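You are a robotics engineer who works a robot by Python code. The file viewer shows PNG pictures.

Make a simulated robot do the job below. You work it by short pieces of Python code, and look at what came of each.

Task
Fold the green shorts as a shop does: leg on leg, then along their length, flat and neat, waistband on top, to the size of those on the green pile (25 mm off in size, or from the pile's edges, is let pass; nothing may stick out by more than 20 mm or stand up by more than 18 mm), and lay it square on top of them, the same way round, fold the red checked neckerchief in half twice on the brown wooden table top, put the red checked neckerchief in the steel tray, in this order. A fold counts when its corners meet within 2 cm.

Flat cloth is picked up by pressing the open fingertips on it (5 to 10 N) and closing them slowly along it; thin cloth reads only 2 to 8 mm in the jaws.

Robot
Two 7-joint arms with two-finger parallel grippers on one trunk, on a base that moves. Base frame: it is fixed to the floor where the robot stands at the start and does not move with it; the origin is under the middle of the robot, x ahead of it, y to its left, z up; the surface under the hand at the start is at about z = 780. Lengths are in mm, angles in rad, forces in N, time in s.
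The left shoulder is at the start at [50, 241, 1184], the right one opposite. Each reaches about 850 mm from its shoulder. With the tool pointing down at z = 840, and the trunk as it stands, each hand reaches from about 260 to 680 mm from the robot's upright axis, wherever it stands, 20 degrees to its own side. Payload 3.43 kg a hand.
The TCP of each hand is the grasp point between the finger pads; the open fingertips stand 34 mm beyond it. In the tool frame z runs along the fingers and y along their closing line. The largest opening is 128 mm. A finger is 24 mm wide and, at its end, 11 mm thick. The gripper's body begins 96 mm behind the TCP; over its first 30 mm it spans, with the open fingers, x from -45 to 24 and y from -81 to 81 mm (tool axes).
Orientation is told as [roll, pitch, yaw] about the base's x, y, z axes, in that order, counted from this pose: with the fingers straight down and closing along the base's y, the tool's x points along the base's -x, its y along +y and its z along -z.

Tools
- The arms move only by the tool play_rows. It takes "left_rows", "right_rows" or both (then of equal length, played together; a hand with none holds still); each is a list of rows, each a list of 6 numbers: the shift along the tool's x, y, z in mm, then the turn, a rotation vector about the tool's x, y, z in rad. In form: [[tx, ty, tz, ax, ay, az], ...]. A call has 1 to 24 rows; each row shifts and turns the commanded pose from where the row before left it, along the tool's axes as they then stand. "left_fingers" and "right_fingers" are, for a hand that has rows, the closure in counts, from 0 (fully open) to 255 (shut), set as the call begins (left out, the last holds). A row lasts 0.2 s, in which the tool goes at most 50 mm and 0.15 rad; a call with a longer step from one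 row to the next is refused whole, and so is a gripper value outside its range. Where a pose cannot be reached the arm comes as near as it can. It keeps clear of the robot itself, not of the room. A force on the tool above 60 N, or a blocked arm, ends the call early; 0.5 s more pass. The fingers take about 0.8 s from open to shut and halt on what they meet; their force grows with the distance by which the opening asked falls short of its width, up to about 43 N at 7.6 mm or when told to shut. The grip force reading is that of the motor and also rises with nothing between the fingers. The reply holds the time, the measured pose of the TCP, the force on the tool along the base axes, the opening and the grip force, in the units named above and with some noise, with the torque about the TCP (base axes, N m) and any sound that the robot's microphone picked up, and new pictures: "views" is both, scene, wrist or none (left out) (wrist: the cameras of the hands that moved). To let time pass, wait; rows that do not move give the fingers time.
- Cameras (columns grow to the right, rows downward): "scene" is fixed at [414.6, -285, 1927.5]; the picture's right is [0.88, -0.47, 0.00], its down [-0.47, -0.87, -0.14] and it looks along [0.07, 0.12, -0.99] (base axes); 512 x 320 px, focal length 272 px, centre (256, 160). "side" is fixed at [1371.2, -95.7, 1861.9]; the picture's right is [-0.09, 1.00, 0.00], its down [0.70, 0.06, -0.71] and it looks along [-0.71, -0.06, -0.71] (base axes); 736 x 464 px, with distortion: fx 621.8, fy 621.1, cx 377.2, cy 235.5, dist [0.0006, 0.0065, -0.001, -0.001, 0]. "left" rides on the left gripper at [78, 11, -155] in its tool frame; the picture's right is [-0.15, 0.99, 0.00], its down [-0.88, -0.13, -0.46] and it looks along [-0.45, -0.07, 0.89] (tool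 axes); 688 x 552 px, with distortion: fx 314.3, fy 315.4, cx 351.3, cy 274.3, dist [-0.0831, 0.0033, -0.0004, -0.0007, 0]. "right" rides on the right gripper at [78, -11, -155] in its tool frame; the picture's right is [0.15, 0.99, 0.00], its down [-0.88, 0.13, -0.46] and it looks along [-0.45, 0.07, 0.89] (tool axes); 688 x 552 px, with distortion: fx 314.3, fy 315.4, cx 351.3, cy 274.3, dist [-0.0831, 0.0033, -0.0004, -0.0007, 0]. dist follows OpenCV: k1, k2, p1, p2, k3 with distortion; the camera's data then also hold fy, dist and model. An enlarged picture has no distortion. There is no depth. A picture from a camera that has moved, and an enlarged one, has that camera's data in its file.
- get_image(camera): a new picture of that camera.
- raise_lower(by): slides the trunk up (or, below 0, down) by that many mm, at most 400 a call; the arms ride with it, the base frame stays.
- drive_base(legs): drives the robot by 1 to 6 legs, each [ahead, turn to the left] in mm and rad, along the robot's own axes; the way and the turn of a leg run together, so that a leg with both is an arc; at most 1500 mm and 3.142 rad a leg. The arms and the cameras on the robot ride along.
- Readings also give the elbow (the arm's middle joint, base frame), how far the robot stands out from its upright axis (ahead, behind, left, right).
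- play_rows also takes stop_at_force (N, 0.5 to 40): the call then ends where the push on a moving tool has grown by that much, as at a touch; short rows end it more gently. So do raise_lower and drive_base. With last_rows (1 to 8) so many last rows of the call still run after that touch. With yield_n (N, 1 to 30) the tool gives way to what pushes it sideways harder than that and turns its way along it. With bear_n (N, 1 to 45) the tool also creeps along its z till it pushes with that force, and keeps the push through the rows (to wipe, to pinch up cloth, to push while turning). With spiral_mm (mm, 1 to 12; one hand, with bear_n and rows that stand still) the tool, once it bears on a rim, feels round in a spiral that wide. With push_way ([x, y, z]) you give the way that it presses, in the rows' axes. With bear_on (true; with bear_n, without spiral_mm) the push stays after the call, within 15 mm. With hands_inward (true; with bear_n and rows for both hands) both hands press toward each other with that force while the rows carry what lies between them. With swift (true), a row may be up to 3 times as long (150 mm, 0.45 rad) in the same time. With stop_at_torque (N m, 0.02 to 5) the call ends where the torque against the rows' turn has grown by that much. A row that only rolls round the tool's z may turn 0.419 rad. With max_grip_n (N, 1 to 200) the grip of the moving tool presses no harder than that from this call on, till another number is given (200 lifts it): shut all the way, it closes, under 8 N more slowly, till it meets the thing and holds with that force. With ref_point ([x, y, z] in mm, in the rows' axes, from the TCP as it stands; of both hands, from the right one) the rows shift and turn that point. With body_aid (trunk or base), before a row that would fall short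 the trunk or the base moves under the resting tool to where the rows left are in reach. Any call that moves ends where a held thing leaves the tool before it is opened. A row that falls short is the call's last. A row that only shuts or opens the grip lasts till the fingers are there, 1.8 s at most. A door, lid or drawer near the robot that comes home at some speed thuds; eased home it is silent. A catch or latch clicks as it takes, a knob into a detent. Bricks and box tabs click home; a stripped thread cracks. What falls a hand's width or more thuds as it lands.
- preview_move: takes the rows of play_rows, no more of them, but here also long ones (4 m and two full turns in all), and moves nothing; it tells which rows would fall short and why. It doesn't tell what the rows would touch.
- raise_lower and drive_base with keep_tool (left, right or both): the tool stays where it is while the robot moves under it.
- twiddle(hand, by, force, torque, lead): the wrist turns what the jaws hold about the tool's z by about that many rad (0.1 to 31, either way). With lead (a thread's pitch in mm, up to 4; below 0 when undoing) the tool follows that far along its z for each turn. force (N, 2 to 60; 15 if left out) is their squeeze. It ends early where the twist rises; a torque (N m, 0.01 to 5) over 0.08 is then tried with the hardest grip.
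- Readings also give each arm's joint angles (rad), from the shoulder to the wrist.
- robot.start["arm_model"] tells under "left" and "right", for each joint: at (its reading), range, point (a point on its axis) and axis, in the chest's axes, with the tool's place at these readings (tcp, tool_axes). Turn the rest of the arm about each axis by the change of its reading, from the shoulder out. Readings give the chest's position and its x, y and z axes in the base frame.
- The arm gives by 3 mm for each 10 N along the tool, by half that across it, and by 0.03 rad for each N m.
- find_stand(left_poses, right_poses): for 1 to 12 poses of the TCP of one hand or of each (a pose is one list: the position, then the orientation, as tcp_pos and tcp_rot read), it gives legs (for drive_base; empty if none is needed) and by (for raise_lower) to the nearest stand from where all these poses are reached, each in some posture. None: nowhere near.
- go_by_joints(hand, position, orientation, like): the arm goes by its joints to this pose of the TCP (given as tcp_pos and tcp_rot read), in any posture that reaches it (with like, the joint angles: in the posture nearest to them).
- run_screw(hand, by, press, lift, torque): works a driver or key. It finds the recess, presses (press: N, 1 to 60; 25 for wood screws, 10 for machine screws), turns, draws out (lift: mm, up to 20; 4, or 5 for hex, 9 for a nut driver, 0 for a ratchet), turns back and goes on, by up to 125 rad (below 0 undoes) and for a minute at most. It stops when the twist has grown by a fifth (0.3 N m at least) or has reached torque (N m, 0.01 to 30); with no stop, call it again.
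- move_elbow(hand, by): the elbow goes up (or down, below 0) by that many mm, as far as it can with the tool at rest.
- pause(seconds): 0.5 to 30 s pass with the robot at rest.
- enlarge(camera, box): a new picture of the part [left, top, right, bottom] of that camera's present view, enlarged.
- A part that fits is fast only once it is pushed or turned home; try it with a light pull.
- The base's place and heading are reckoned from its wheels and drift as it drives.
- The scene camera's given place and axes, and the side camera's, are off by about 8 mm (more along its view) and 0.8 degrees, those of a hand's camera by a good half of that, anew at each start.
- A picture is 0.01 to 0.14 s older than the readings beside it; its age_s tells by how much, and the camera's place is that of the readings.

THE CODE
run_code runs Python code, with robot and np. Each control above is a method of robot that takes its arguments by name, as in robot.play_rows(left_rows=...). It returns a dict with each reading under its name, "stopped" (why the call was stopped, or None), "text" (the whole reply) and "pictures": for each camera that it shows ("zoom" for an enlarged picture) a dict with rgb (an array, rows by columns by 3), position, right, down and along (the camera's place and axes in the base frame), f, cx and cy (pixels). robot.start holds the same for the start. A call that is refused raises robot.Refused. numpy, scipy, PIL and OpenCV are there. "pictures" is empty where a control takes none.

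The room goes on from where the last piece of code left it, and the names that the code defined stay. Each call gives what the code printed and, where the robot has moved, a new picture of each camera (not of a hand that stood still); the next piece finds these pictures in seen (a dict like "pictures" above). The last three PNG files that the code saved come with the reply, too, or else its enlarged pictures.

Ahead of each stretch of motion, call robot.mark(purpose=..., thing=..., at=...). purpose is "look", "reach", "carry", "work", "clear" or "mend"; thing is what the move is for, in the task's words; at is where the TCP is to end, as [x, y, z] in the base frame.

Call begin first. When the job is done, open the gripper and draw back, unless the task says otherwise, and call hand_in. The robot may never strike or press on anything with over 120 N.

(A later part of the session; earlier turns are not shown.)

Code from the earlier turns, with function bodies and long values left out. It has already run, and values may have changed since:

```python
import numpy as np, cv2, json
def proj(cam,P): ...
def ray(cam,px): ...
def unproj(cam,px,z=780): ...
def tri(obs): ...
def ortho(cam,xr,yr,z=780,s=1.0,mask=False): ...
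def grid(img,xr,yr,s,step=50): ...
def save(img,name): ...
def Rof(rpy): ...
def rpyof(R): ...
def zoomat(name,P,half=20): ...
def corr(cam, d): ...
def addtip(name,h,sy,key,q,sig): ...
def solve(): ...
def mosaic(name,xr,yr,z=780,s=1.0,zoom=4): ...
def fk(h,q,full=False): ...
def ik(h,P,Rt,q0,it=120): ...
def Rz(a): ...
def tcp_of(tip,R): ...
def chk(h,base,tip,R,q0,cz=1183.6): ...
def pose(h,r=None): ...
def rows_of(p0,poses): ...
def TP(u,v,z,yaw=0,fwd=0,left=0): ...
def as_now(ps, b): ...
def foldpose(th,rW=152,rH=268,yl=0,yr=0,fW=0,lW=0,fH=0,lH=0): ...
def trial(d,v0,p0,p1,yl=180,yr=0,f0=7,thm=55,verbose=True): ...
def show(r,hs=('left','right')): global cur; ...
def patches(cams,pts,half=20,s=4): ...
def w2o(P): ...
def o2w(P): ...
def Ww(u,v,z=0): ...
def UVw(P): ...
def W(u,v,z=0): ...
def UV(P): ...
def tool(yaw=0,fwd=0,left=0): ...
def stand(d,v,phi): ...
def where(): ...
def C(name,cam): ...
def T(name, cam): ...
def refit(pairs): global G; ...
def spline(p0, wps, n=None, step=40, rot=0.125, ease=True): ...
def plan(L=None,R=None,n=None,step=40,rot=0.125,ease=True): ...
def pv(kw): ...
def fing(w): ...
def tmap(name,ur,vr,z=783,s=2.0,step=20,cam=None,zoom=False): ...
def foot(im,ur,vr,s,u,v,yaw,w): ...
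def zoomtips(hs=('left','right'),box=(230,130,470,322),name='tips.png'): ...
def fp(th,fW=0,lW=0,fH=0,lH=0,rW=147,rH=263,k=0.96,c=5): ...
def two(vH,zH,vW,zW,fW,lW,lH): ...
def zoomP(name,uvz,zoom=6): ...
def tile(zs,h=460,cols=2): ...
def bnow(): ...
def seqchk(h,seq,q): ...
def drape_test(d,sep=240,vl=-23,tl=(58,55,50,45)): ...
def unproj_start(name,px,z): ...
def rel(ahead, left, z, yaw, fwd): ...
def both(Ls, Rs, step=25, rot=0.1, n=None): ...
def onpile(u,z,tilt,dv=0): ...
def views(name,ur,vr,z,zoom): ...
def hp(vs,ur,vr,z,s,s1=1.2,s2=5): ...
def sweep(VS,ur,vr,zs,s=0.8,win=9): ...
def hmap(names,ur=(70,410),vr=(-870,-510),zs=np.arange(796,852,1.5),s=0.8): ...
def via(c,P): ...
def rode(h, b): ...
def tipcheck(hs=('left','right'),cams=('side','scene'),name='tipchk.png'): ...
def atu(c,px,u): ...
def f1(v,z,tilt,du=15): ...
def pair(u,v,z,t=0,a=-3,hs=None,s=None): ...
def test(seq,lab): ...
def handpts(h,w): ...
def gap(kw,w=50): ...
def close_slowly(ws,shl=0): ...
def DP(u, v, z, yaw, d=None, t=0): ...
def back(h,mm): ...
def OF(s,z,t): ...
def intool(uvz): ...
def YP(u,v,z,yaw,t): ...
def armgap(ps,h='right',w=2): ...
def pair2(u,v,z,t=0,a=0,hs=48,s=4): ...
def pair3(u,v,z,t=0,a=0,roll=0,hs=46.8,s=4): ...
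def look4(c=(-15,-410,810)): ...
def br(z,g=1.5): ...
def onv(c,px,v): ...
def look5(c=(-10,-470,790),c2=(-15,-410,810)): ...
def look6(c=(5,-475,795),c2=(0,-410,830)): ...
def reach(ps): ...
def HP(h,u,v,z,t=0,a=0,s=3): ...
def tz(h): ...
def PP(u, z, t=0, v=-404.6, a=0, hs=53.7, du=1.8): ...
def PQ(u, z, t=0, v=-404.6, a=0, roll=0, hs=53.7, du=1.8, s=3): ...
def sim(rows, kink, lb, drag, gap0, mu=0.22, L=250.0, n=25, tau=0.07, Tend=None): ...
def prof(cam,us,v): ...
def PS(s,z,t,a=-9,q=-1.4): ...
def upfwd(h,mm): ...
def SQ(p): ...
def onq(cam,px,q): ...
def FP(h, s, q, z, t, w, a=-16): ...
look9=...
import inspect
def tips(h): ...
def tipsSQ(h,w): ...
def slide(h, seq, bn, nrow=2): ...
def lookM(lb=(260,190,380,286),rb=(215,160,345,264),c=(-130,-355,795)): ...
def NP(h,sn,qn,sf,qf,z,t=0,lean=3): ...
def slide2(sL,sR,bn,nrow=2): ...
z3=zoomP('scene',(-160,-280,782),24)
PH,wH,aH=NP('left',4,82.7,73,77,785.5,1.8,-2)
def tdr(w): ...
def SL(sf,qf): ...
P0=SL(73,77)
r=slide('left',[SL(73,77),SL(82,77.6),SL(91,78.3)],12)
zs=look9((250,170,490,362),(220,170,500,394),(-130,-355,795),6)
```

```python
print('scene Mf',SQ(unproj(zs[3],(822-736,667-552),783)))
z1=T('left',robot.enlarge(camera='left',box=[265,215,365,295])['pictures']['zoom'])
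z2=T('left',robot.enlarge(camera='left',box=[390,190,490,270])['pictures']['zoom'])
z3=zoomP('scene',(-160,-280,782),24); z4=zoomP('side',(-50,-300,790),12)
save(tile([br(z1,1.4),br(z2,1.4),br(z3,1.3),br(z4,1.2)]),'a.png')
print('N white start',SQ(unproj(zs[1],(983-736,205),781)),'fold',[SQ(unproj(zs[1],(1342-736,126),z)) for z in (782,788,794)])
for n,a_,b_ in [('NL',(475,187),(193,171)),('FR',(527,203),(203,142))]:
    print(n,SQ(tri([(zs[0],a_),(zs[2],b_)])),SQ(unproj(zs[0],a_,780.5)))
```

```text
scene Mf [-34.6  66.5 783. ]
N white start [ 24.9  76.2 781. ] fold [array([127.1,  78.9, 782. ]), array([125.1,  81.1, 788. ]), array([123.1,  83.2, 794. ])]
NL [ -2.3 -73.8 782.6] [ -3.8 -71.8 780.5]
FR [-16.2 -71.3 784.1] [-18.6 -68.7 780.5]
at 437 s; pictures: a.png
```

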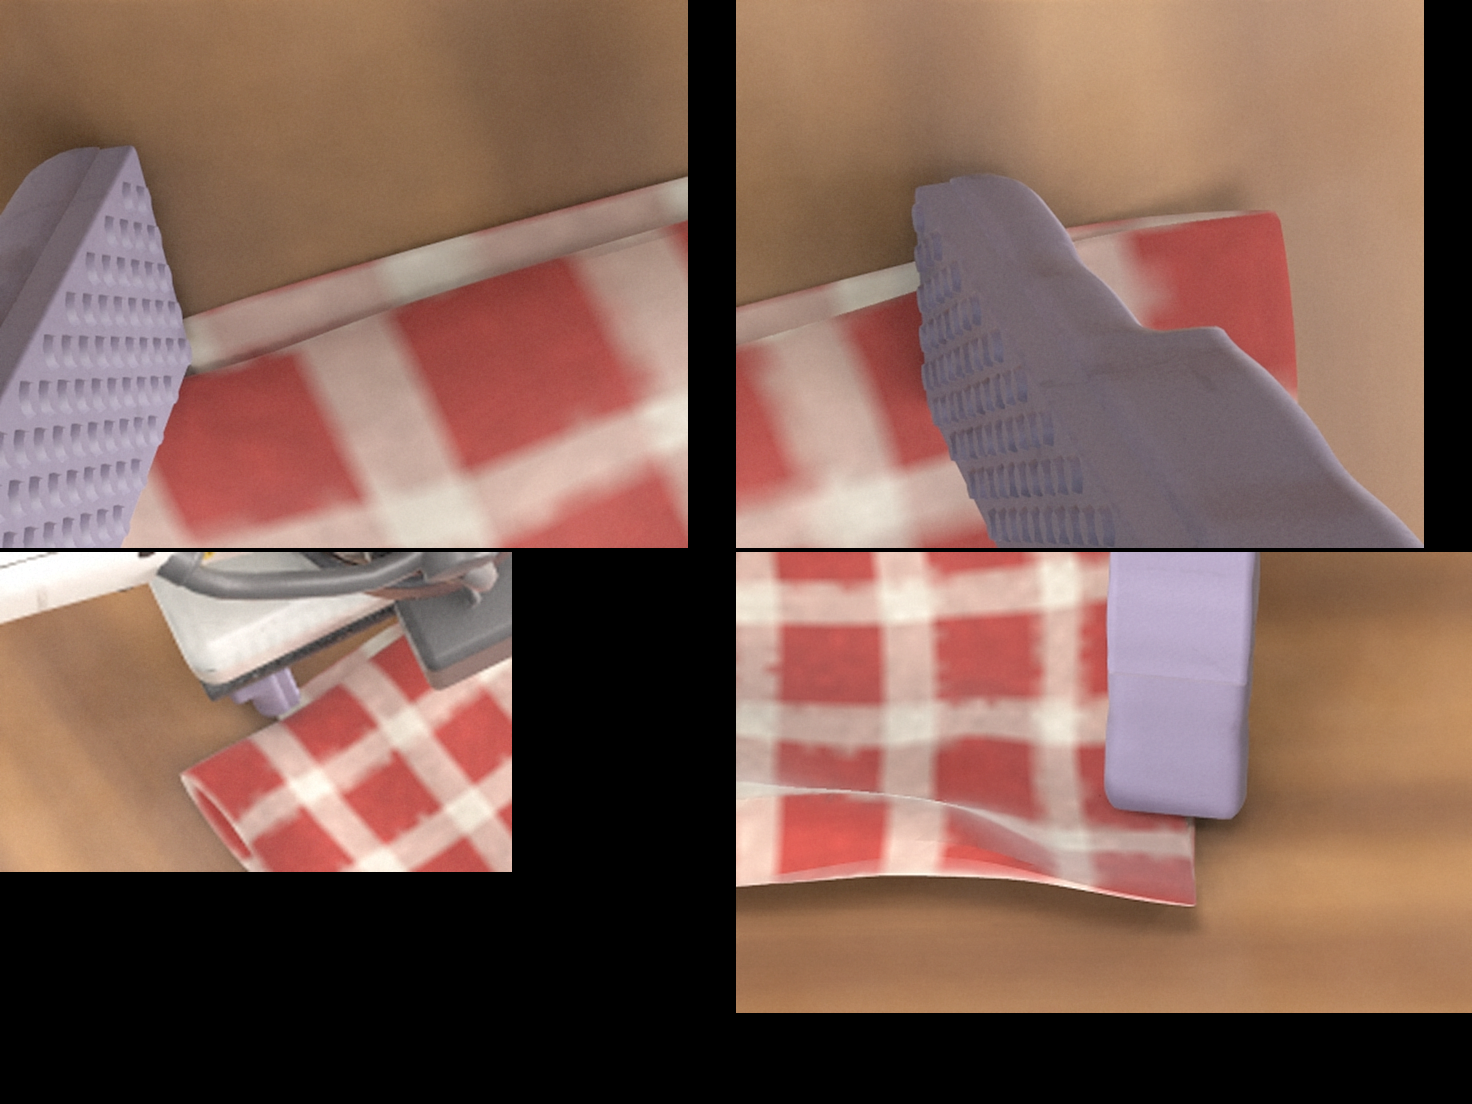

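```python
def SL(sf,qf,dz=2.1): return NP('left',4,83.0,sf,qf,781.6,np.degrees(np.arctan(dz/(sf-4))),-2)
r=slide('left',[SL(91,78.3),SL(101,79,1.6)],14)
z1=T('left',robot.enlarge(camera='left',box=[255,215,355,295])['pictures']['zoom'])
z2=T('left',robot.enlarge(camera='left',box=[390,190,490,270])['pictures']['zoom'])
z3=zoomP('scene',(-160,-280,782),24); z4=zoomP('side',(-50,-300,790),12)
save(tile([br(z1,1.4),br(z2,1.4),br(z3,1.3),br(z4,1.2)]),'a.png')
```

```text
t 438.2 stopped None base [199.0, -501.5, 0.837] chest z 1183.8
  left tip uvz [ -97.5 -275.4  781.9] zaxis [ 0.02  0.03 -1.  ] F [-5.8 -1.4 10.5] w 96.4 g 0.2 q [ 1.41  0.14 -1.77  1.11 -1.65  1.29  1.65]
  right tip uvz [-123.6 -425.8  815.2] zaxis [-0.01  0.01 -1.  ] F [ 1.1 -0.5 -1.8] w 100.2 g 0.1 q [ 1.5   0.4  -1.8   1.74 -1.68  1.31 -2.43]
    [array([  4.8,  83.1, 781.2]), array([101.1,  78.7, 782.6])] [0.37, -0.74, -0.01]
at 438 s; pictures: scene, left, side, a.png
```

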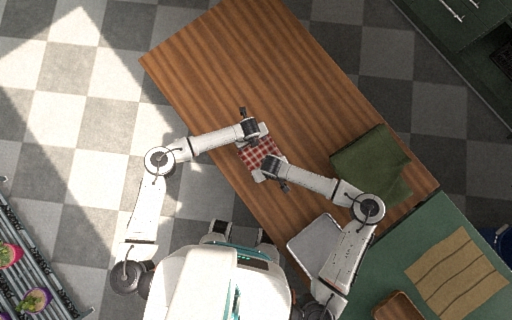

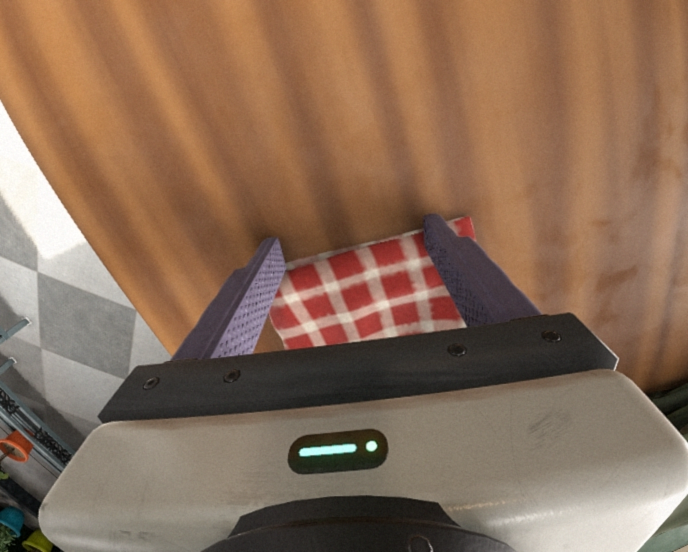

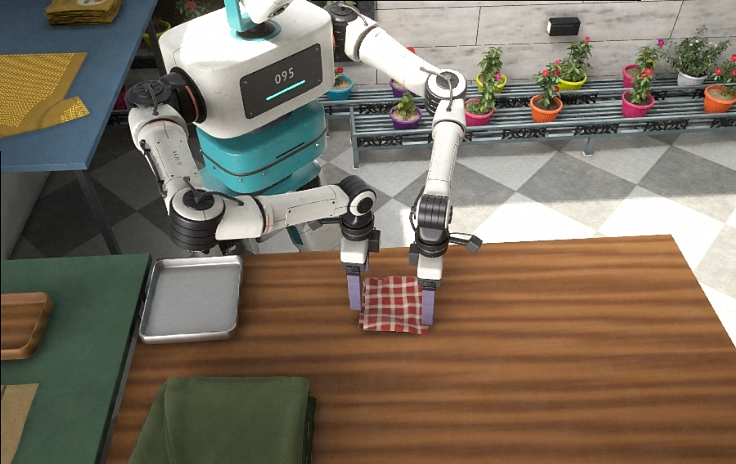

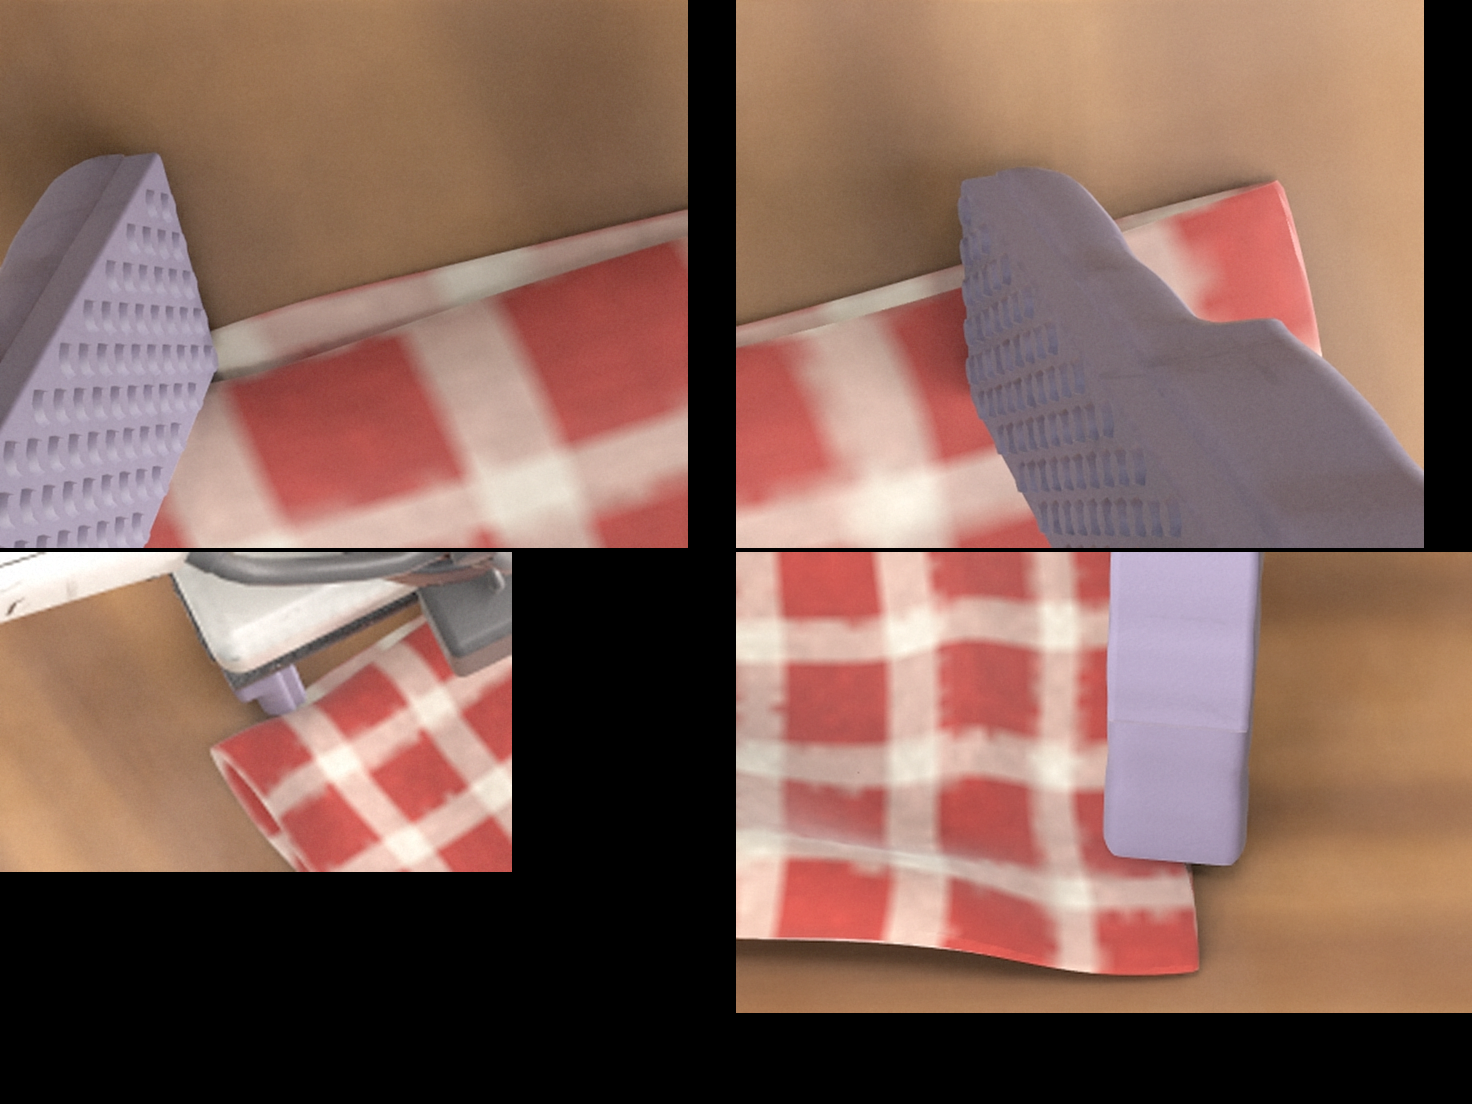

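```python
r=robot.play_rows(left_rows=rows_of(SL(101,79,1.6)[0],[SL(101,79,2.6)[0]])+[[0]*6],bear_n=20); show(r); print(tipsSQ('left',r['left_width']),r['left_torque'])
r=slide('left',[SL(101,79,2.6),SL(109,79.5,2.6)],20)
def lk():
    z1=T('left',robot.enlarge(camera='left',box=[245,215,345,295])['pictures']['zoom'])
    z2=T('left',robot.enlarge(camera='left',box=[400,190,500,270])['pictures']['zoom'])
    z3=zoomP('scene',(-160,-280,782),24); z4=zoomP('side',(-90,-350,790),6)
    save(tile([br(z1,1.4),br(z2,1.4),br(z3,1.3),br(z4,1.2)]),'a.png'); return z1,z2,z3,z4
z1,z2,z3,z4=lk()
```

```text
t 438.8 stopped None base [199.0, -501.5, 0.837] chest z 1184.0
  left tip uvz [ -97.3 -275.2  781.8] zaxis [ 0.02  0.03 -1.  ] F [-5.7 -1.5 17.5] w 96.6 g 0.3 q [ 1.41  0.14 -1.77  1.11 -1.65  1.29  1.66]
  right tip uvz [-123.6 -426.1  815.4] zaxis [-0.01  0.01 -1.  ] F [ 1.2 -0.4 -1.8] w 100.2 g 0.1 q [ 1.5   0.4  -1.8   1.74 -1.68  1.31 -2.43]
[array([  4.9,  83.1, 781. ]), array([101.4,  79.2, 782.6])] [0.35, -0.12, -0.09]
t 439.8 stopped None base [199.0, -501.5, 0.839] chest z 1183.8
  left tip uvz [ -93.6 -275.8  781.9] zaxis [ 0.02  0.03 -1.  ] F [-5.3 -1.4 19.8] w 104.4 g 0.1 q [ 1.41  0.13 -1.77  1.09 -1.65  1.29  1.65]
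  right tip uvz [-123.9 -426.2  815.4] zaxis [-0.01  0.01 -1.  ] F [ 0.4 -0.9 -2. ] w 100.2 g 0.1 q [ 1.5   0.4  -1.8   1.74 -1.68  1.31 -2.43]
    [array([  4.8,  83.1, 781.1]), array([109.1,  79.1, 782.8])] [0.21, -0.15, -0.23]
at 440 s; pictures: scene, left, side, a.png
```

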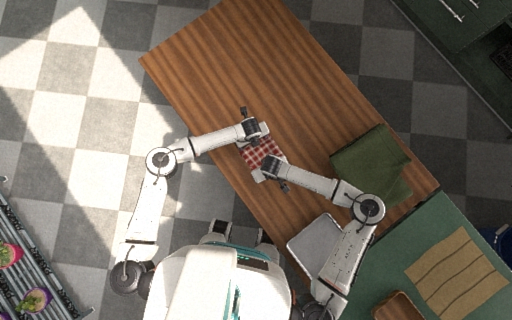

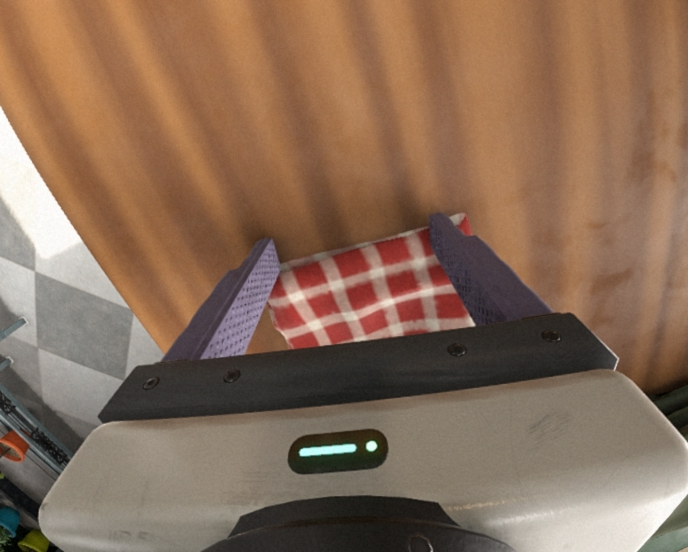

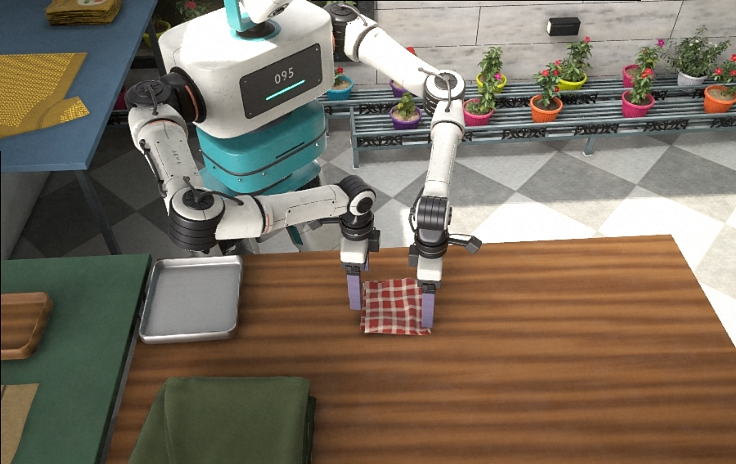

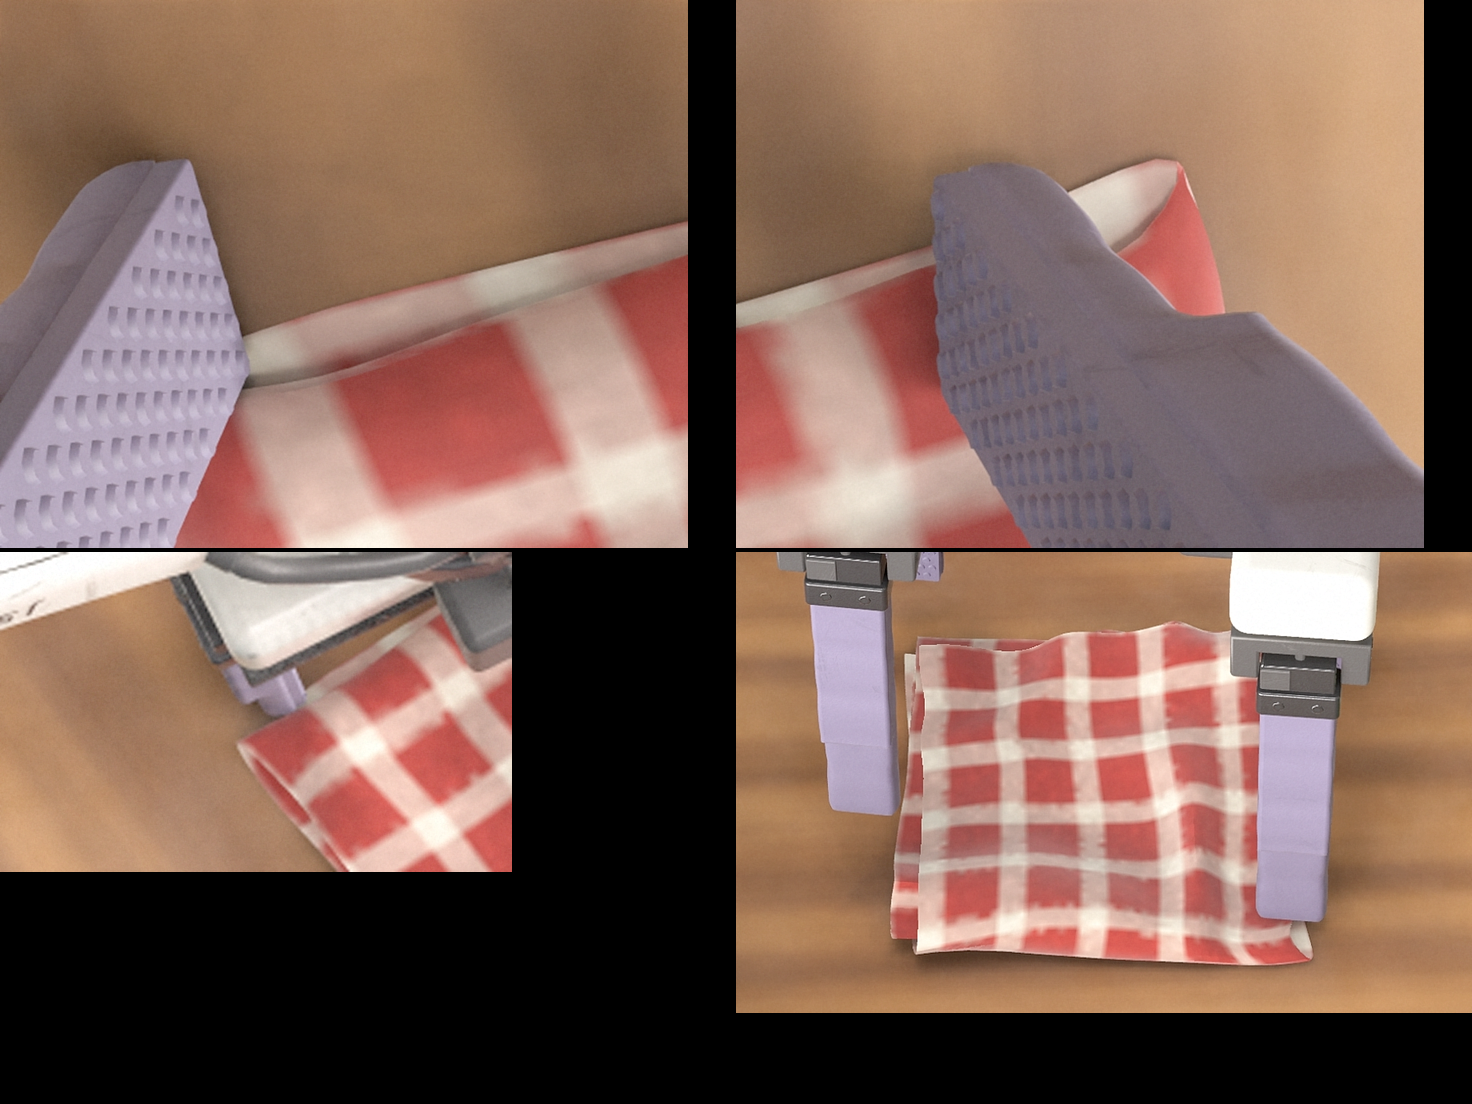

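```python
r=slide('left',[SL(109,79.5,2.6),SL(116.5,80.3,2.7),SL(124,81,2.8)],20)
z1,z2,z3,z4=lk()
zs=look9((250,170,490,362),(220,170,500,394),(-110,-355,795),6)
```

```text
t 440.7 stopped None base [199.0, -501.5, 0.839] chest z 1183.8
  left tip uvz [ -89.5 -276.2  781.8] zaxis [ 0.02  0.03 -1.  ] F [-4.7 -0.9 20.1] w 112.4 g 0.8 q [ 1.41  0.11 -1.76  1.05 -1.65  1.3   1.65]
  right tip uvz [-123.8 -426.1  815.5] zaxis [-0.01  0.01 -1.  ] F [ 0.5 -0.8 -1.6] w 100.2 g 0.0 q [ 1.5   0.4  -1.8   1.74 -1.68  1.31 -2.43]
    [array([  4.8,  82.9, 781.1]), array([117.1,  79.7, 782.5])] [0.01, -0.18, -0.28]
t 441.4 stopped None base [199.0, -501.5, 0.839] chest z 1183.8
  left tip uvz [ -87.  -276.2  781.7] zaxis [ 0.02  0.02 -1.  ] F [-4.8 -1.4 19. ] w 120.4 g 0.0 q [ 1.4   0.1  -1.76  1.02 -1.64  1.3   1.64]
  right tip uvz [-124.  -426.   815.5] zaxis [-0.01  0.01 -1.  ] F [ 0.4  0.1 -0.6] w 100.2 g 0.1 q [ 1.5   0.4  -1.8   1.74 -1.68  1.31 -2.43]
    [array([  3.3,  82.9, 781.1]), array([123.7,  80.6, 782.4])] [0.05, -0.01, -0.26]
at 441 s; pictures: scene, left, side, a.png, now.png
```

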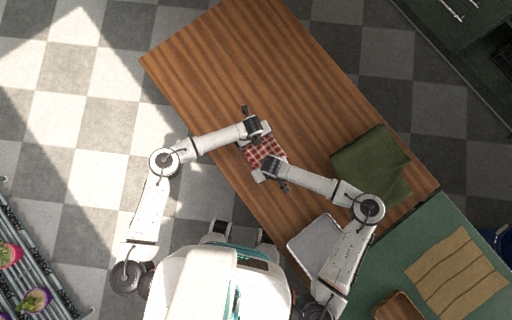

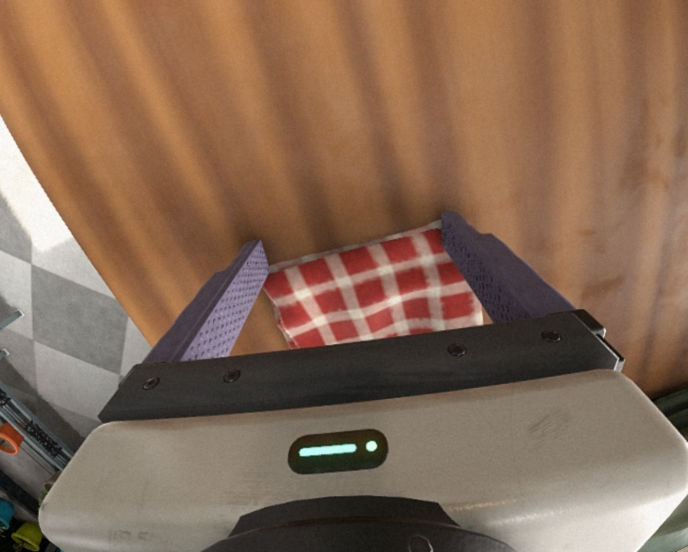

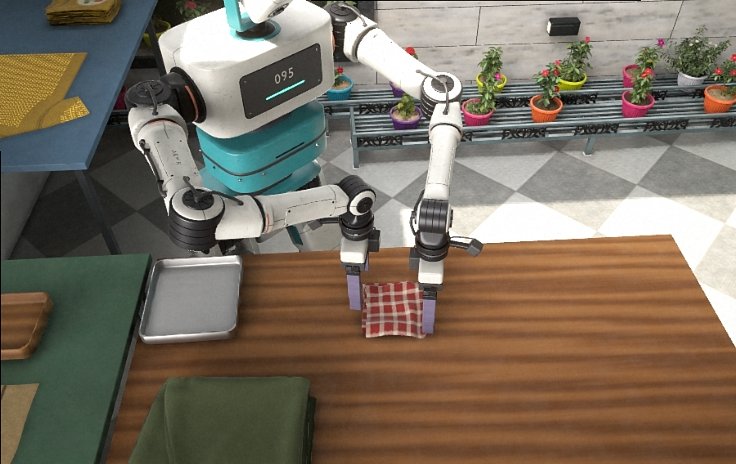

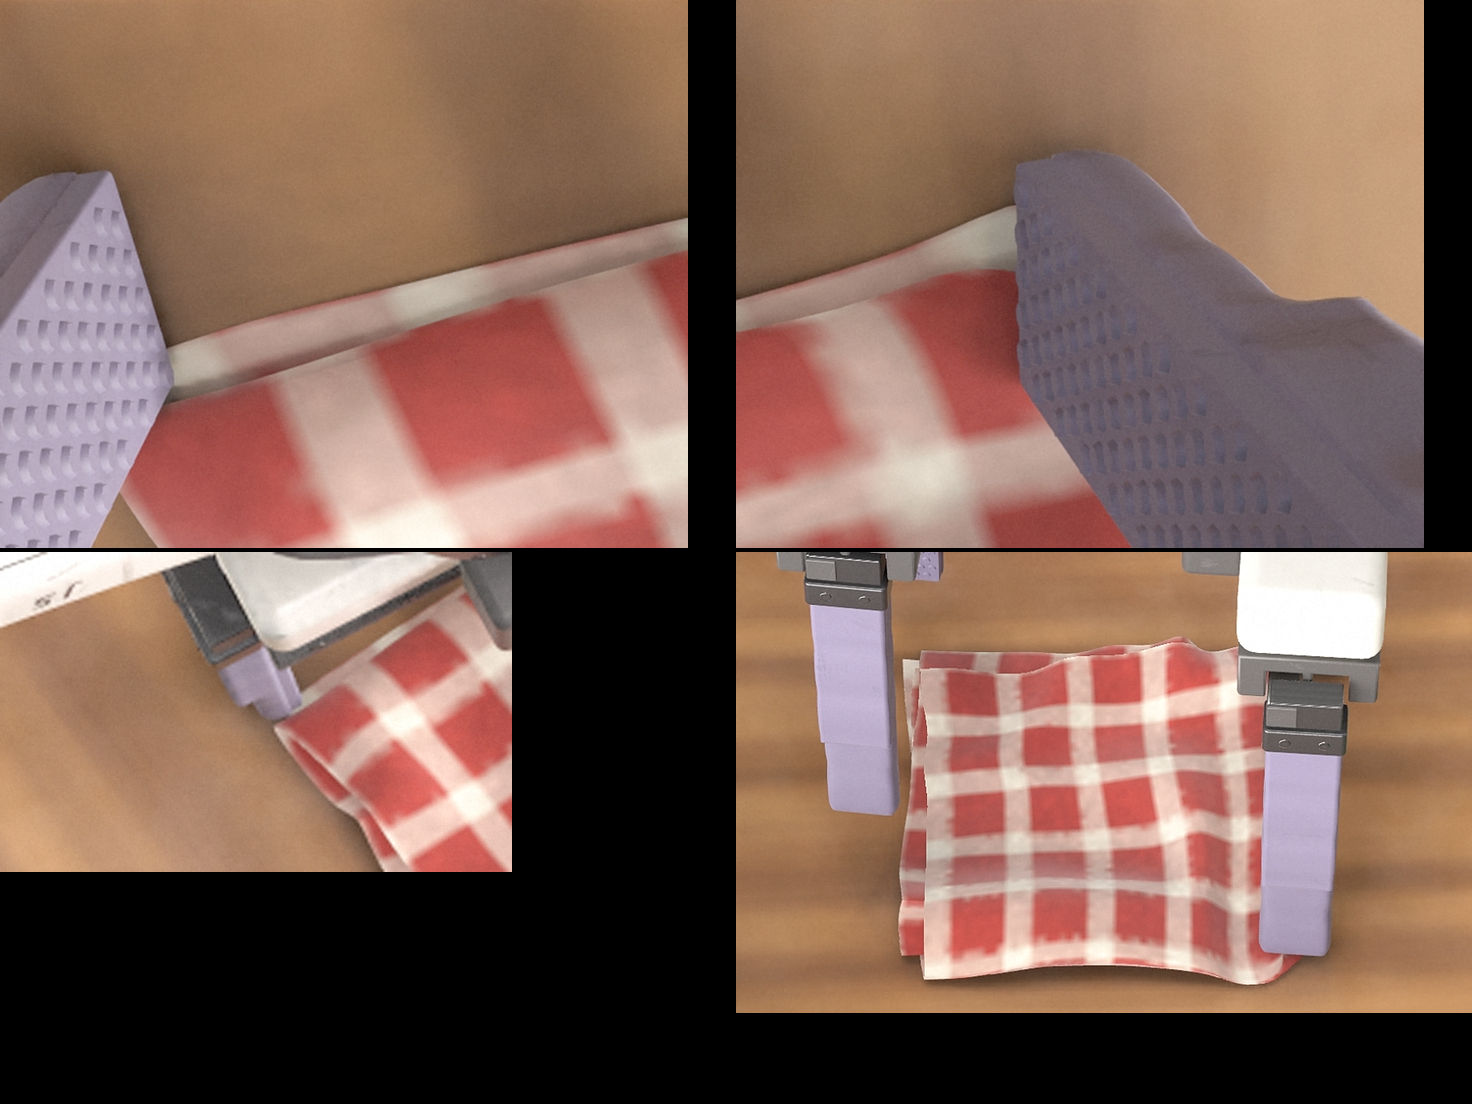

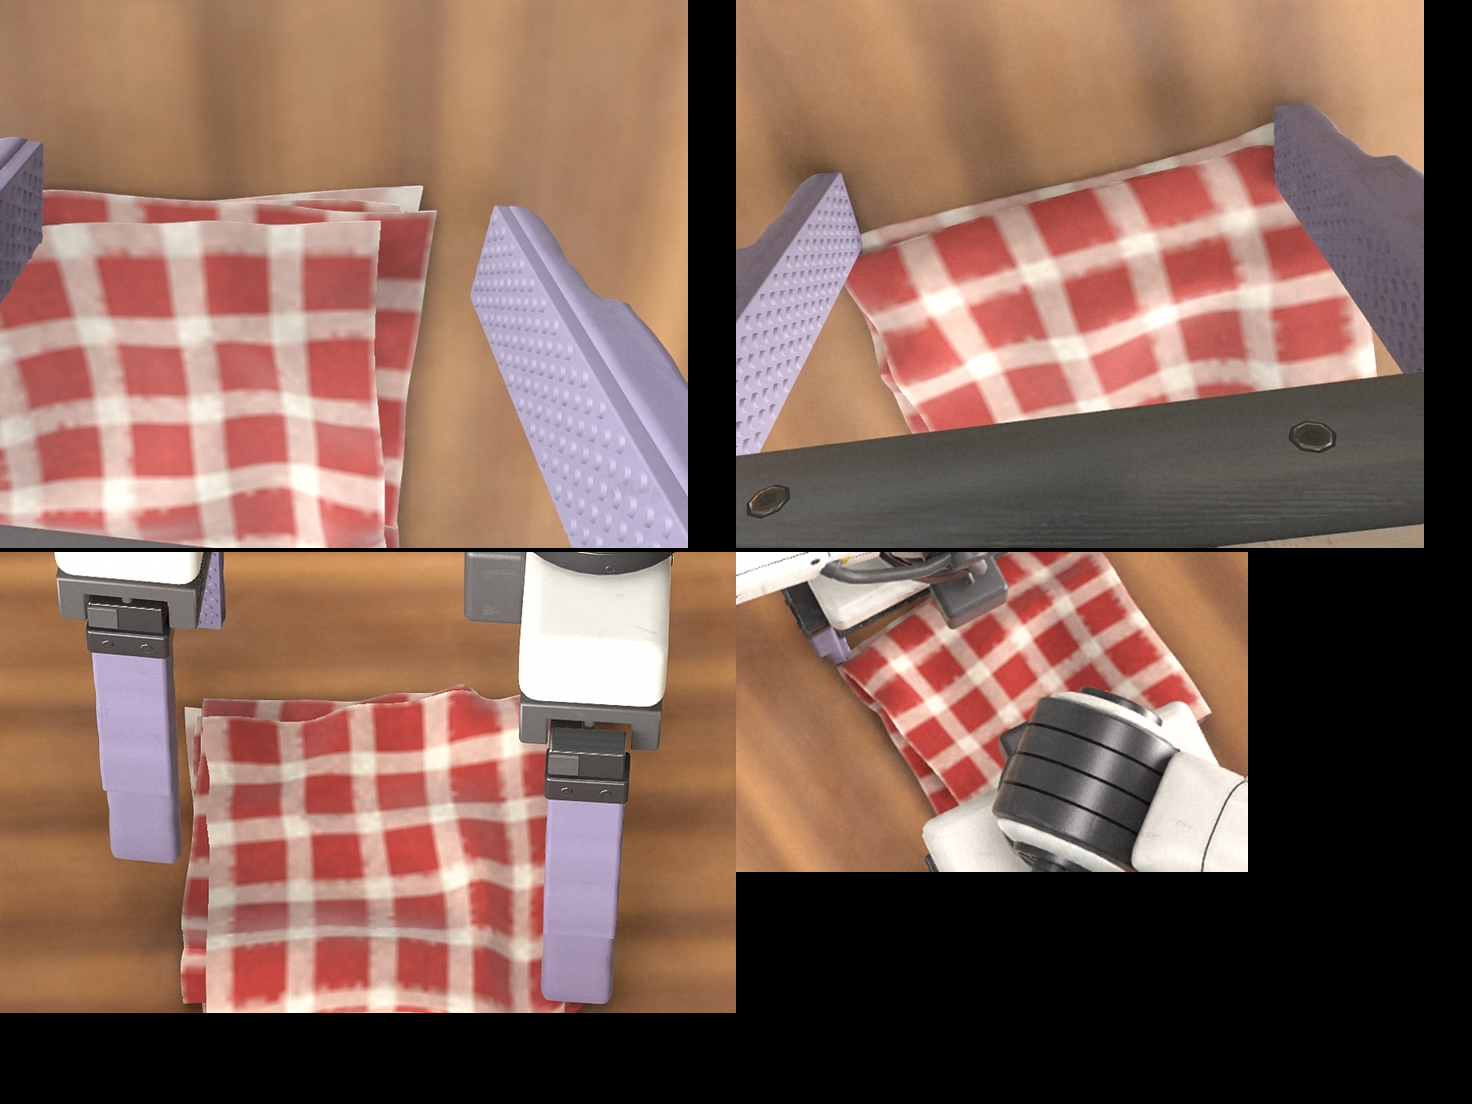

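```python
z1=T('right',robot.enlarge(camera='right',box=[350,215,430,279])['pictures']['zoom'])
z2=zoomP('side',(-150,-415,785),20)
z3=zoomP('scene',(-160,-280,782),24); z4=zoomP('side',(-30,-360,790),7)
save(tile([br(z1,1.3),br(z2,1.2),br(z3,1.3),br(z4,1.2)]),'a.png')
for n,a_,b_ in [('NL',(422,186),(185,155)),('FR',(436,211),(203,146)),('FL',(380,221),(202,163))]:
    print(n,SQ(tri([(zs[0],a_),(zs[2],b_)])),SQ(unproj(zs[0],a_,780.5)))
print('NR',SQ(unproj(zs[0],(403,206),783)))
print('Mf',SQ(unproj(z3,(276,727-552),785)))
```

```text
NL [ 11.2 -73.  783.1] [  9.7 -70.8 780.5]
FR [  6.5 -66.6 783.6] [  4.8 -64.1 780.5]
FL [ 21.9 -65.4 791.6] [ 19.3 -59.8 780.5]
NR [ 14.3 -65.6 783. ]
Mf [ -6.2  65.2 785. ]
at 441 s; pictures: a.png
```

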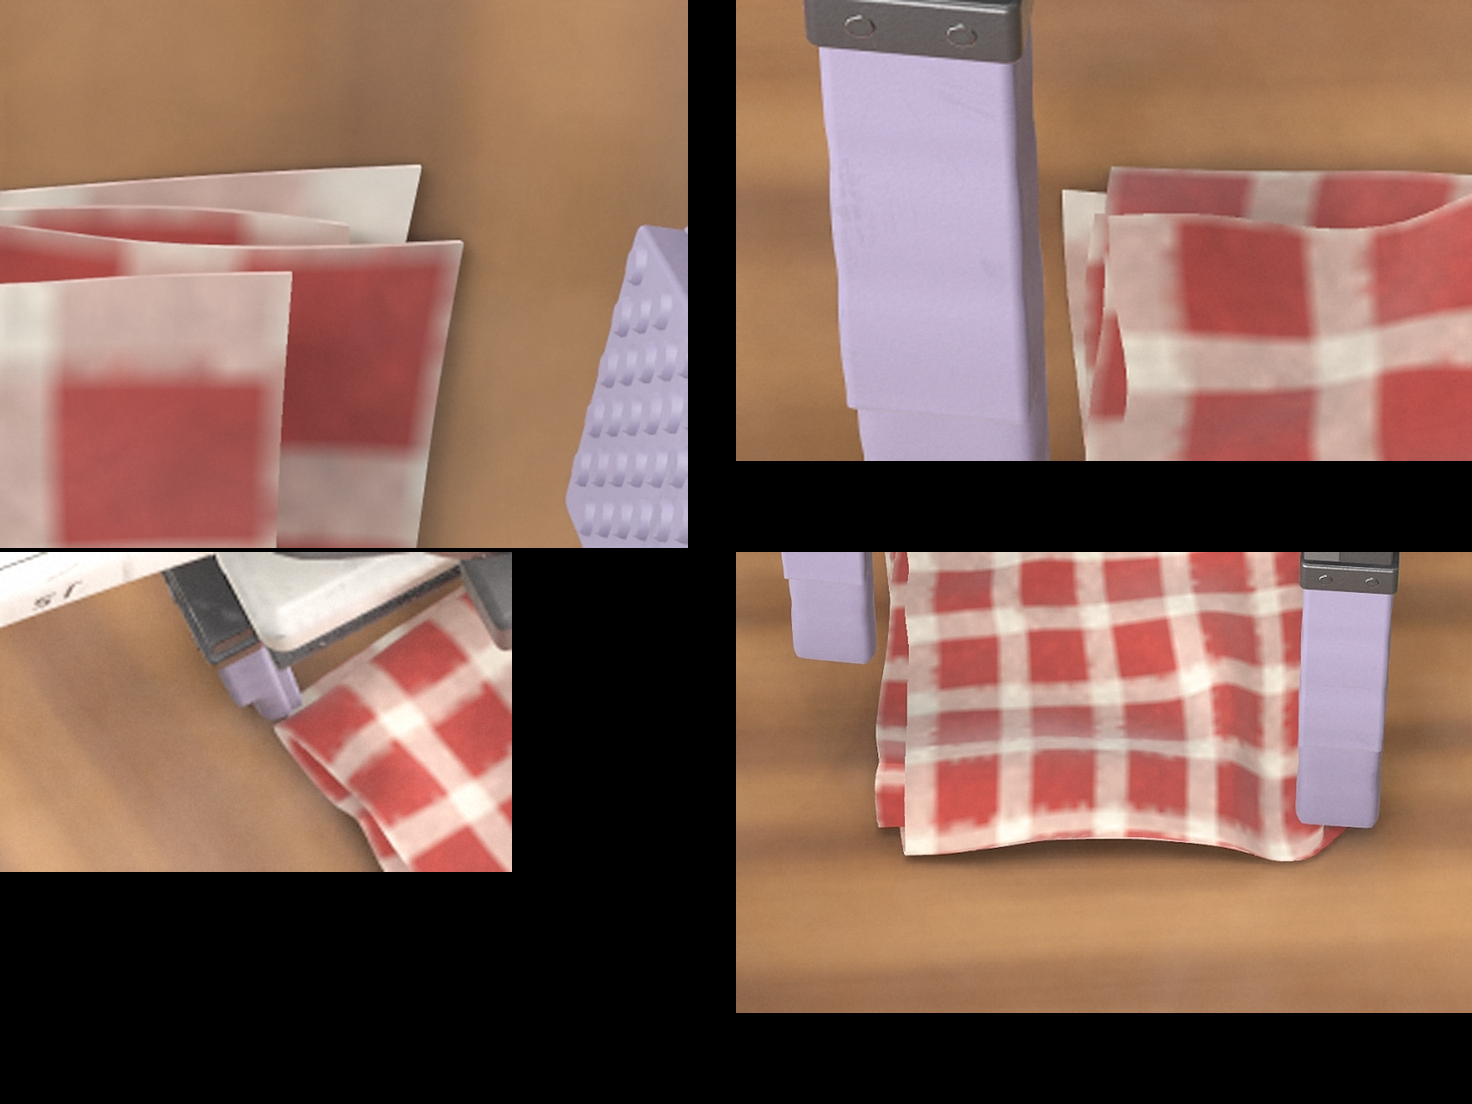

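```python
for n,px in dict(Re=(877-736,715-552),Le=(906-736,715-552),Re2=(876-736,765-552),Le2=(905-736,765-552),Rf=(876-736,826-552),Lf=(904-736,854-552)).items():
    print(n,[SQ(unproj(z4,px,z)) for z in (783,789,795)])
PH,wH,aH=NP('right',37,-61,107,-74,800,-1.9,-2); print(wH,aH)
kw=plan(L=[pose('left')],R=[PH],n=4); print(pv(kw),gap(kw,110)); kw.pop('left_rows')
robot.mark(purpose='work',thing='red checked neckerchief',at=[float(x) for x in PH[0].round(0)])
r=robot.play_rows(**kw,right_fingers=fing(wH)); show(r); print(tipsSQ('right',r['right_width']))
zs=look9((210,180,450,372),(220,170,500,394),(-90,-385,795),8)
```

```text
Re [array([106.5, -64.5, 783. ]), array([111.1, -63.9, 789. ]), array([115.7, -63.3, 795. ])]
Le [array([105.7, -55.6, 783. ]), array([110.3, -55. , 789. ]), array([114.8, -54.4, 795. ])]
Re2 [array([125.6, -62.7, 783. ]), array([130. , -62.1, 789. ]), array([134.5, -61.5, 795. ])]
Le2 [array([124.8, -53.8, 783. ]), array([129.2, -53.3, 789. ]), array([133.7, -52.7, 795. ])]
Rf [array([148.3, -60.1, 783. ]), array([152.6, -59.6, 789. ]), array([156.9, -59. , 795. ])]
Lf [array([157.7, -50.6, 783. ]), array([162. , -50.1, 789. ]), array([166.2, -49.5, 795. ])]
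71.23607450344403 -19.520784313874362
preview 4 rows 8.1 0.041 every row is in reach
True [53. 47. 41. 36.]
t 442.8 stopped None base [199.0, -501.5, 0.837] chest z 1183.8
  left tip uvz [ -86.9 -276.2  781.7] zaxis [ 0.02  0.02 -1.  ] F [-5.4 -0.9 19.6] w 120.4 g 0.1 q [ 1.4   0.1  -1.76  1.02 -1.64  1.3   1.64]
  right tip uvz [-101.1 -424.9  798.3] zaxis [-0.04 -0.02 -1.  ] F [ 0.4 -2.1  0.6] w 71.2 g 0.1 q [ 1.46  0.4  -1.8   1.62 -1.64  1.31 -2.43]
[array([ 37.8, -60.9, 799.6]), array([107.8, -73.8, 797.1])]
at 443 s; pictures: scene, right, side, now.png
```

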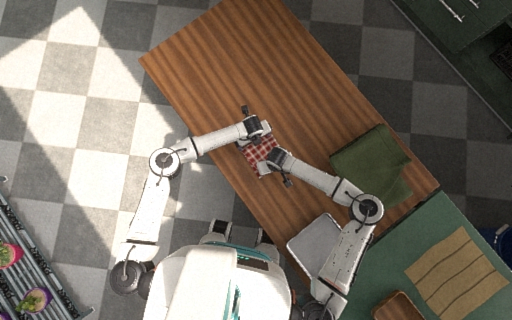

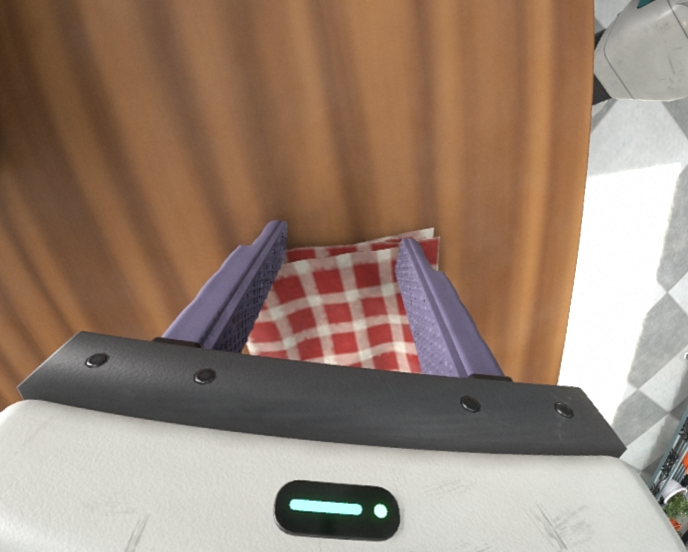

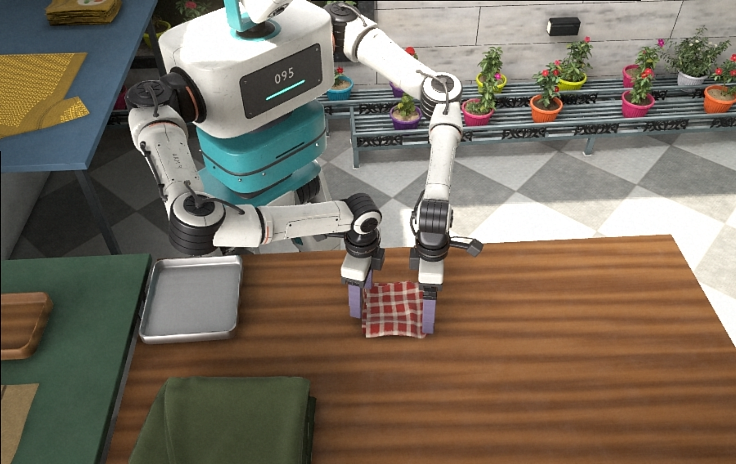

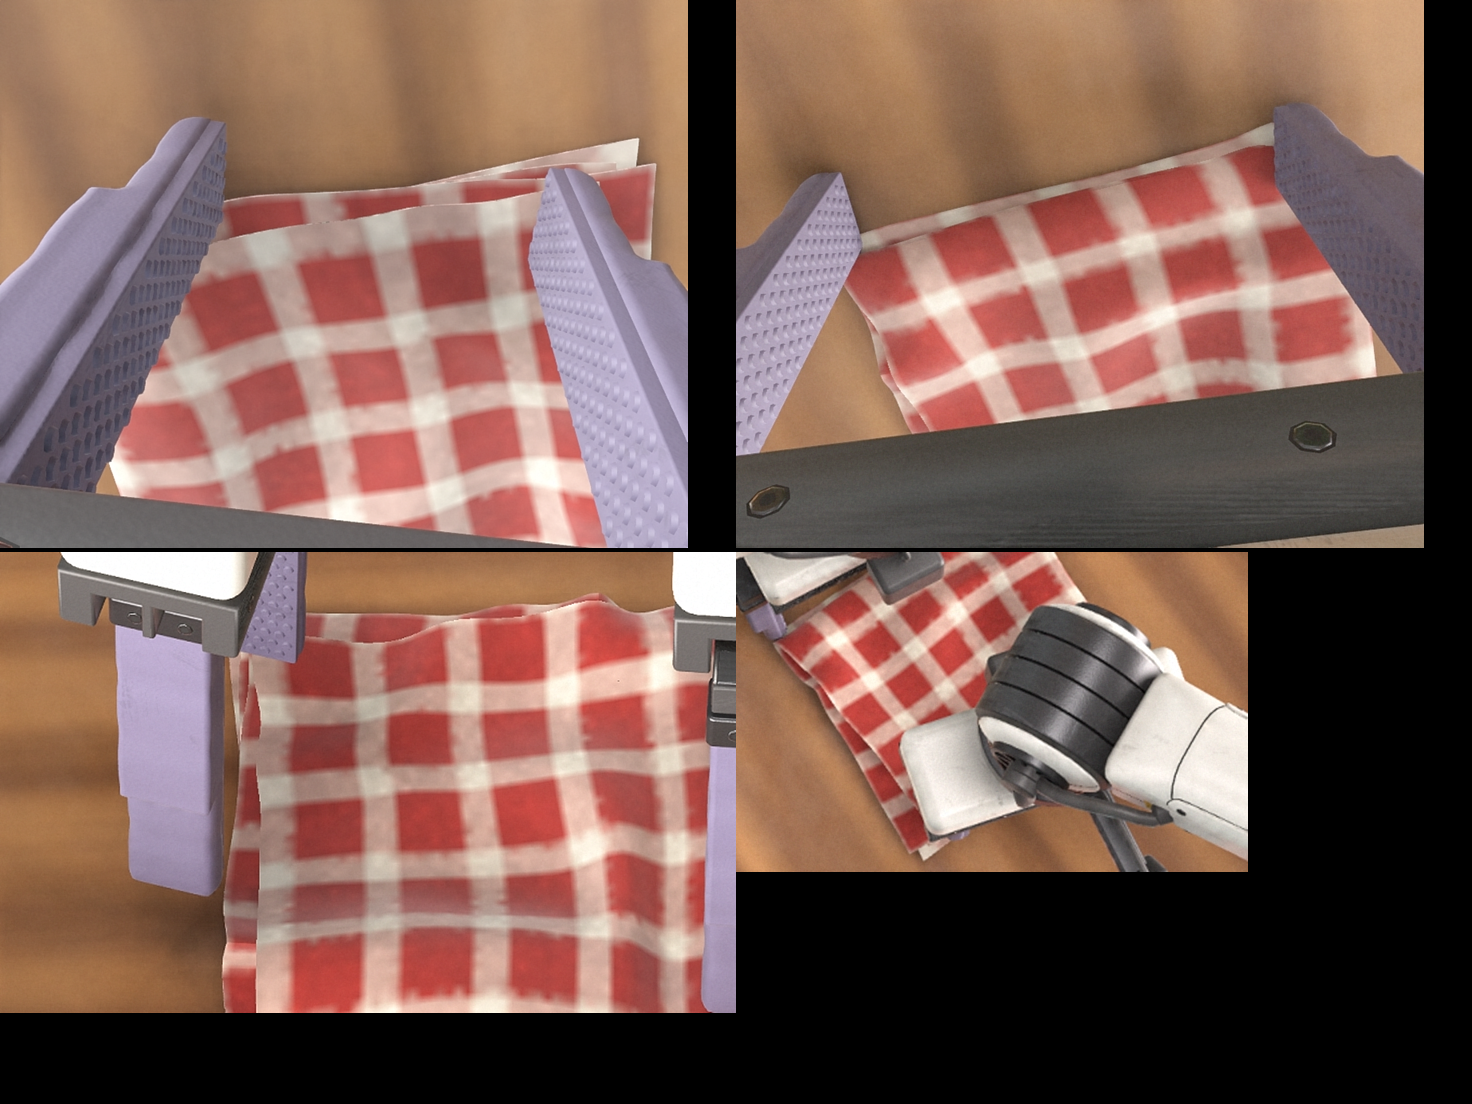

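```python
def SR(sn,qn): return NP('right',sn,qn,108,-68.2,783.4,-np.degrees(np.arctan(2.4/(108-sn))),-2)
robot.mark(purpose='work',thing='red checked neckerchief',at=[float(x) for x in SR(26,-61)[0][0].round(0)])
P1=NP('right',37.3,-60,108,-68.2,793,-1.9,-2)[0]
r=robot.play_rows(**plan(R=[P1,SR(37.3,-60)[0]],n=3)); show(r)
r=robot.play_rows(right_rows=[[0]*6]*3,bear_n=16); print(r['right_ft_force'],tipsSQ('right',r['right_width']),r['right_torque'])
zs=look9((240,190,470,374),(220,170,500,394),(-90,-385,795),8)
```

```text
t 444.4 stopped None base [199.0, -501.5, 0.837] chest z 1183.9
  left tip uvz [ -86.9 -276.2  781.7] zaxis [ 0.02  0.02 -1.  ] F [-4.4 -1.1 18.6] w 120.4 g 0.1 q [ 1.4   0.1  -1.76  1.02 -1.64  1.3   1.64]
  right tip uvz [-100.6 -421.9  782.9] zaxis [-0.04 -0.03 -1.  ] F [ 0.  -0.9  4.1] w 71.0 g 0.1 q [ 1.44  0.37 -1.82  1.57 -1.65  1.3  -2.51]
[-0.9, -4.5, 17.0] [array([ 37.6, -60.1, 783.9]), array([108.1, -68.4, 782. ])] [0.03, -0.22, 0.03]
at 445 s; pictures: scene, right, side, now.png
```

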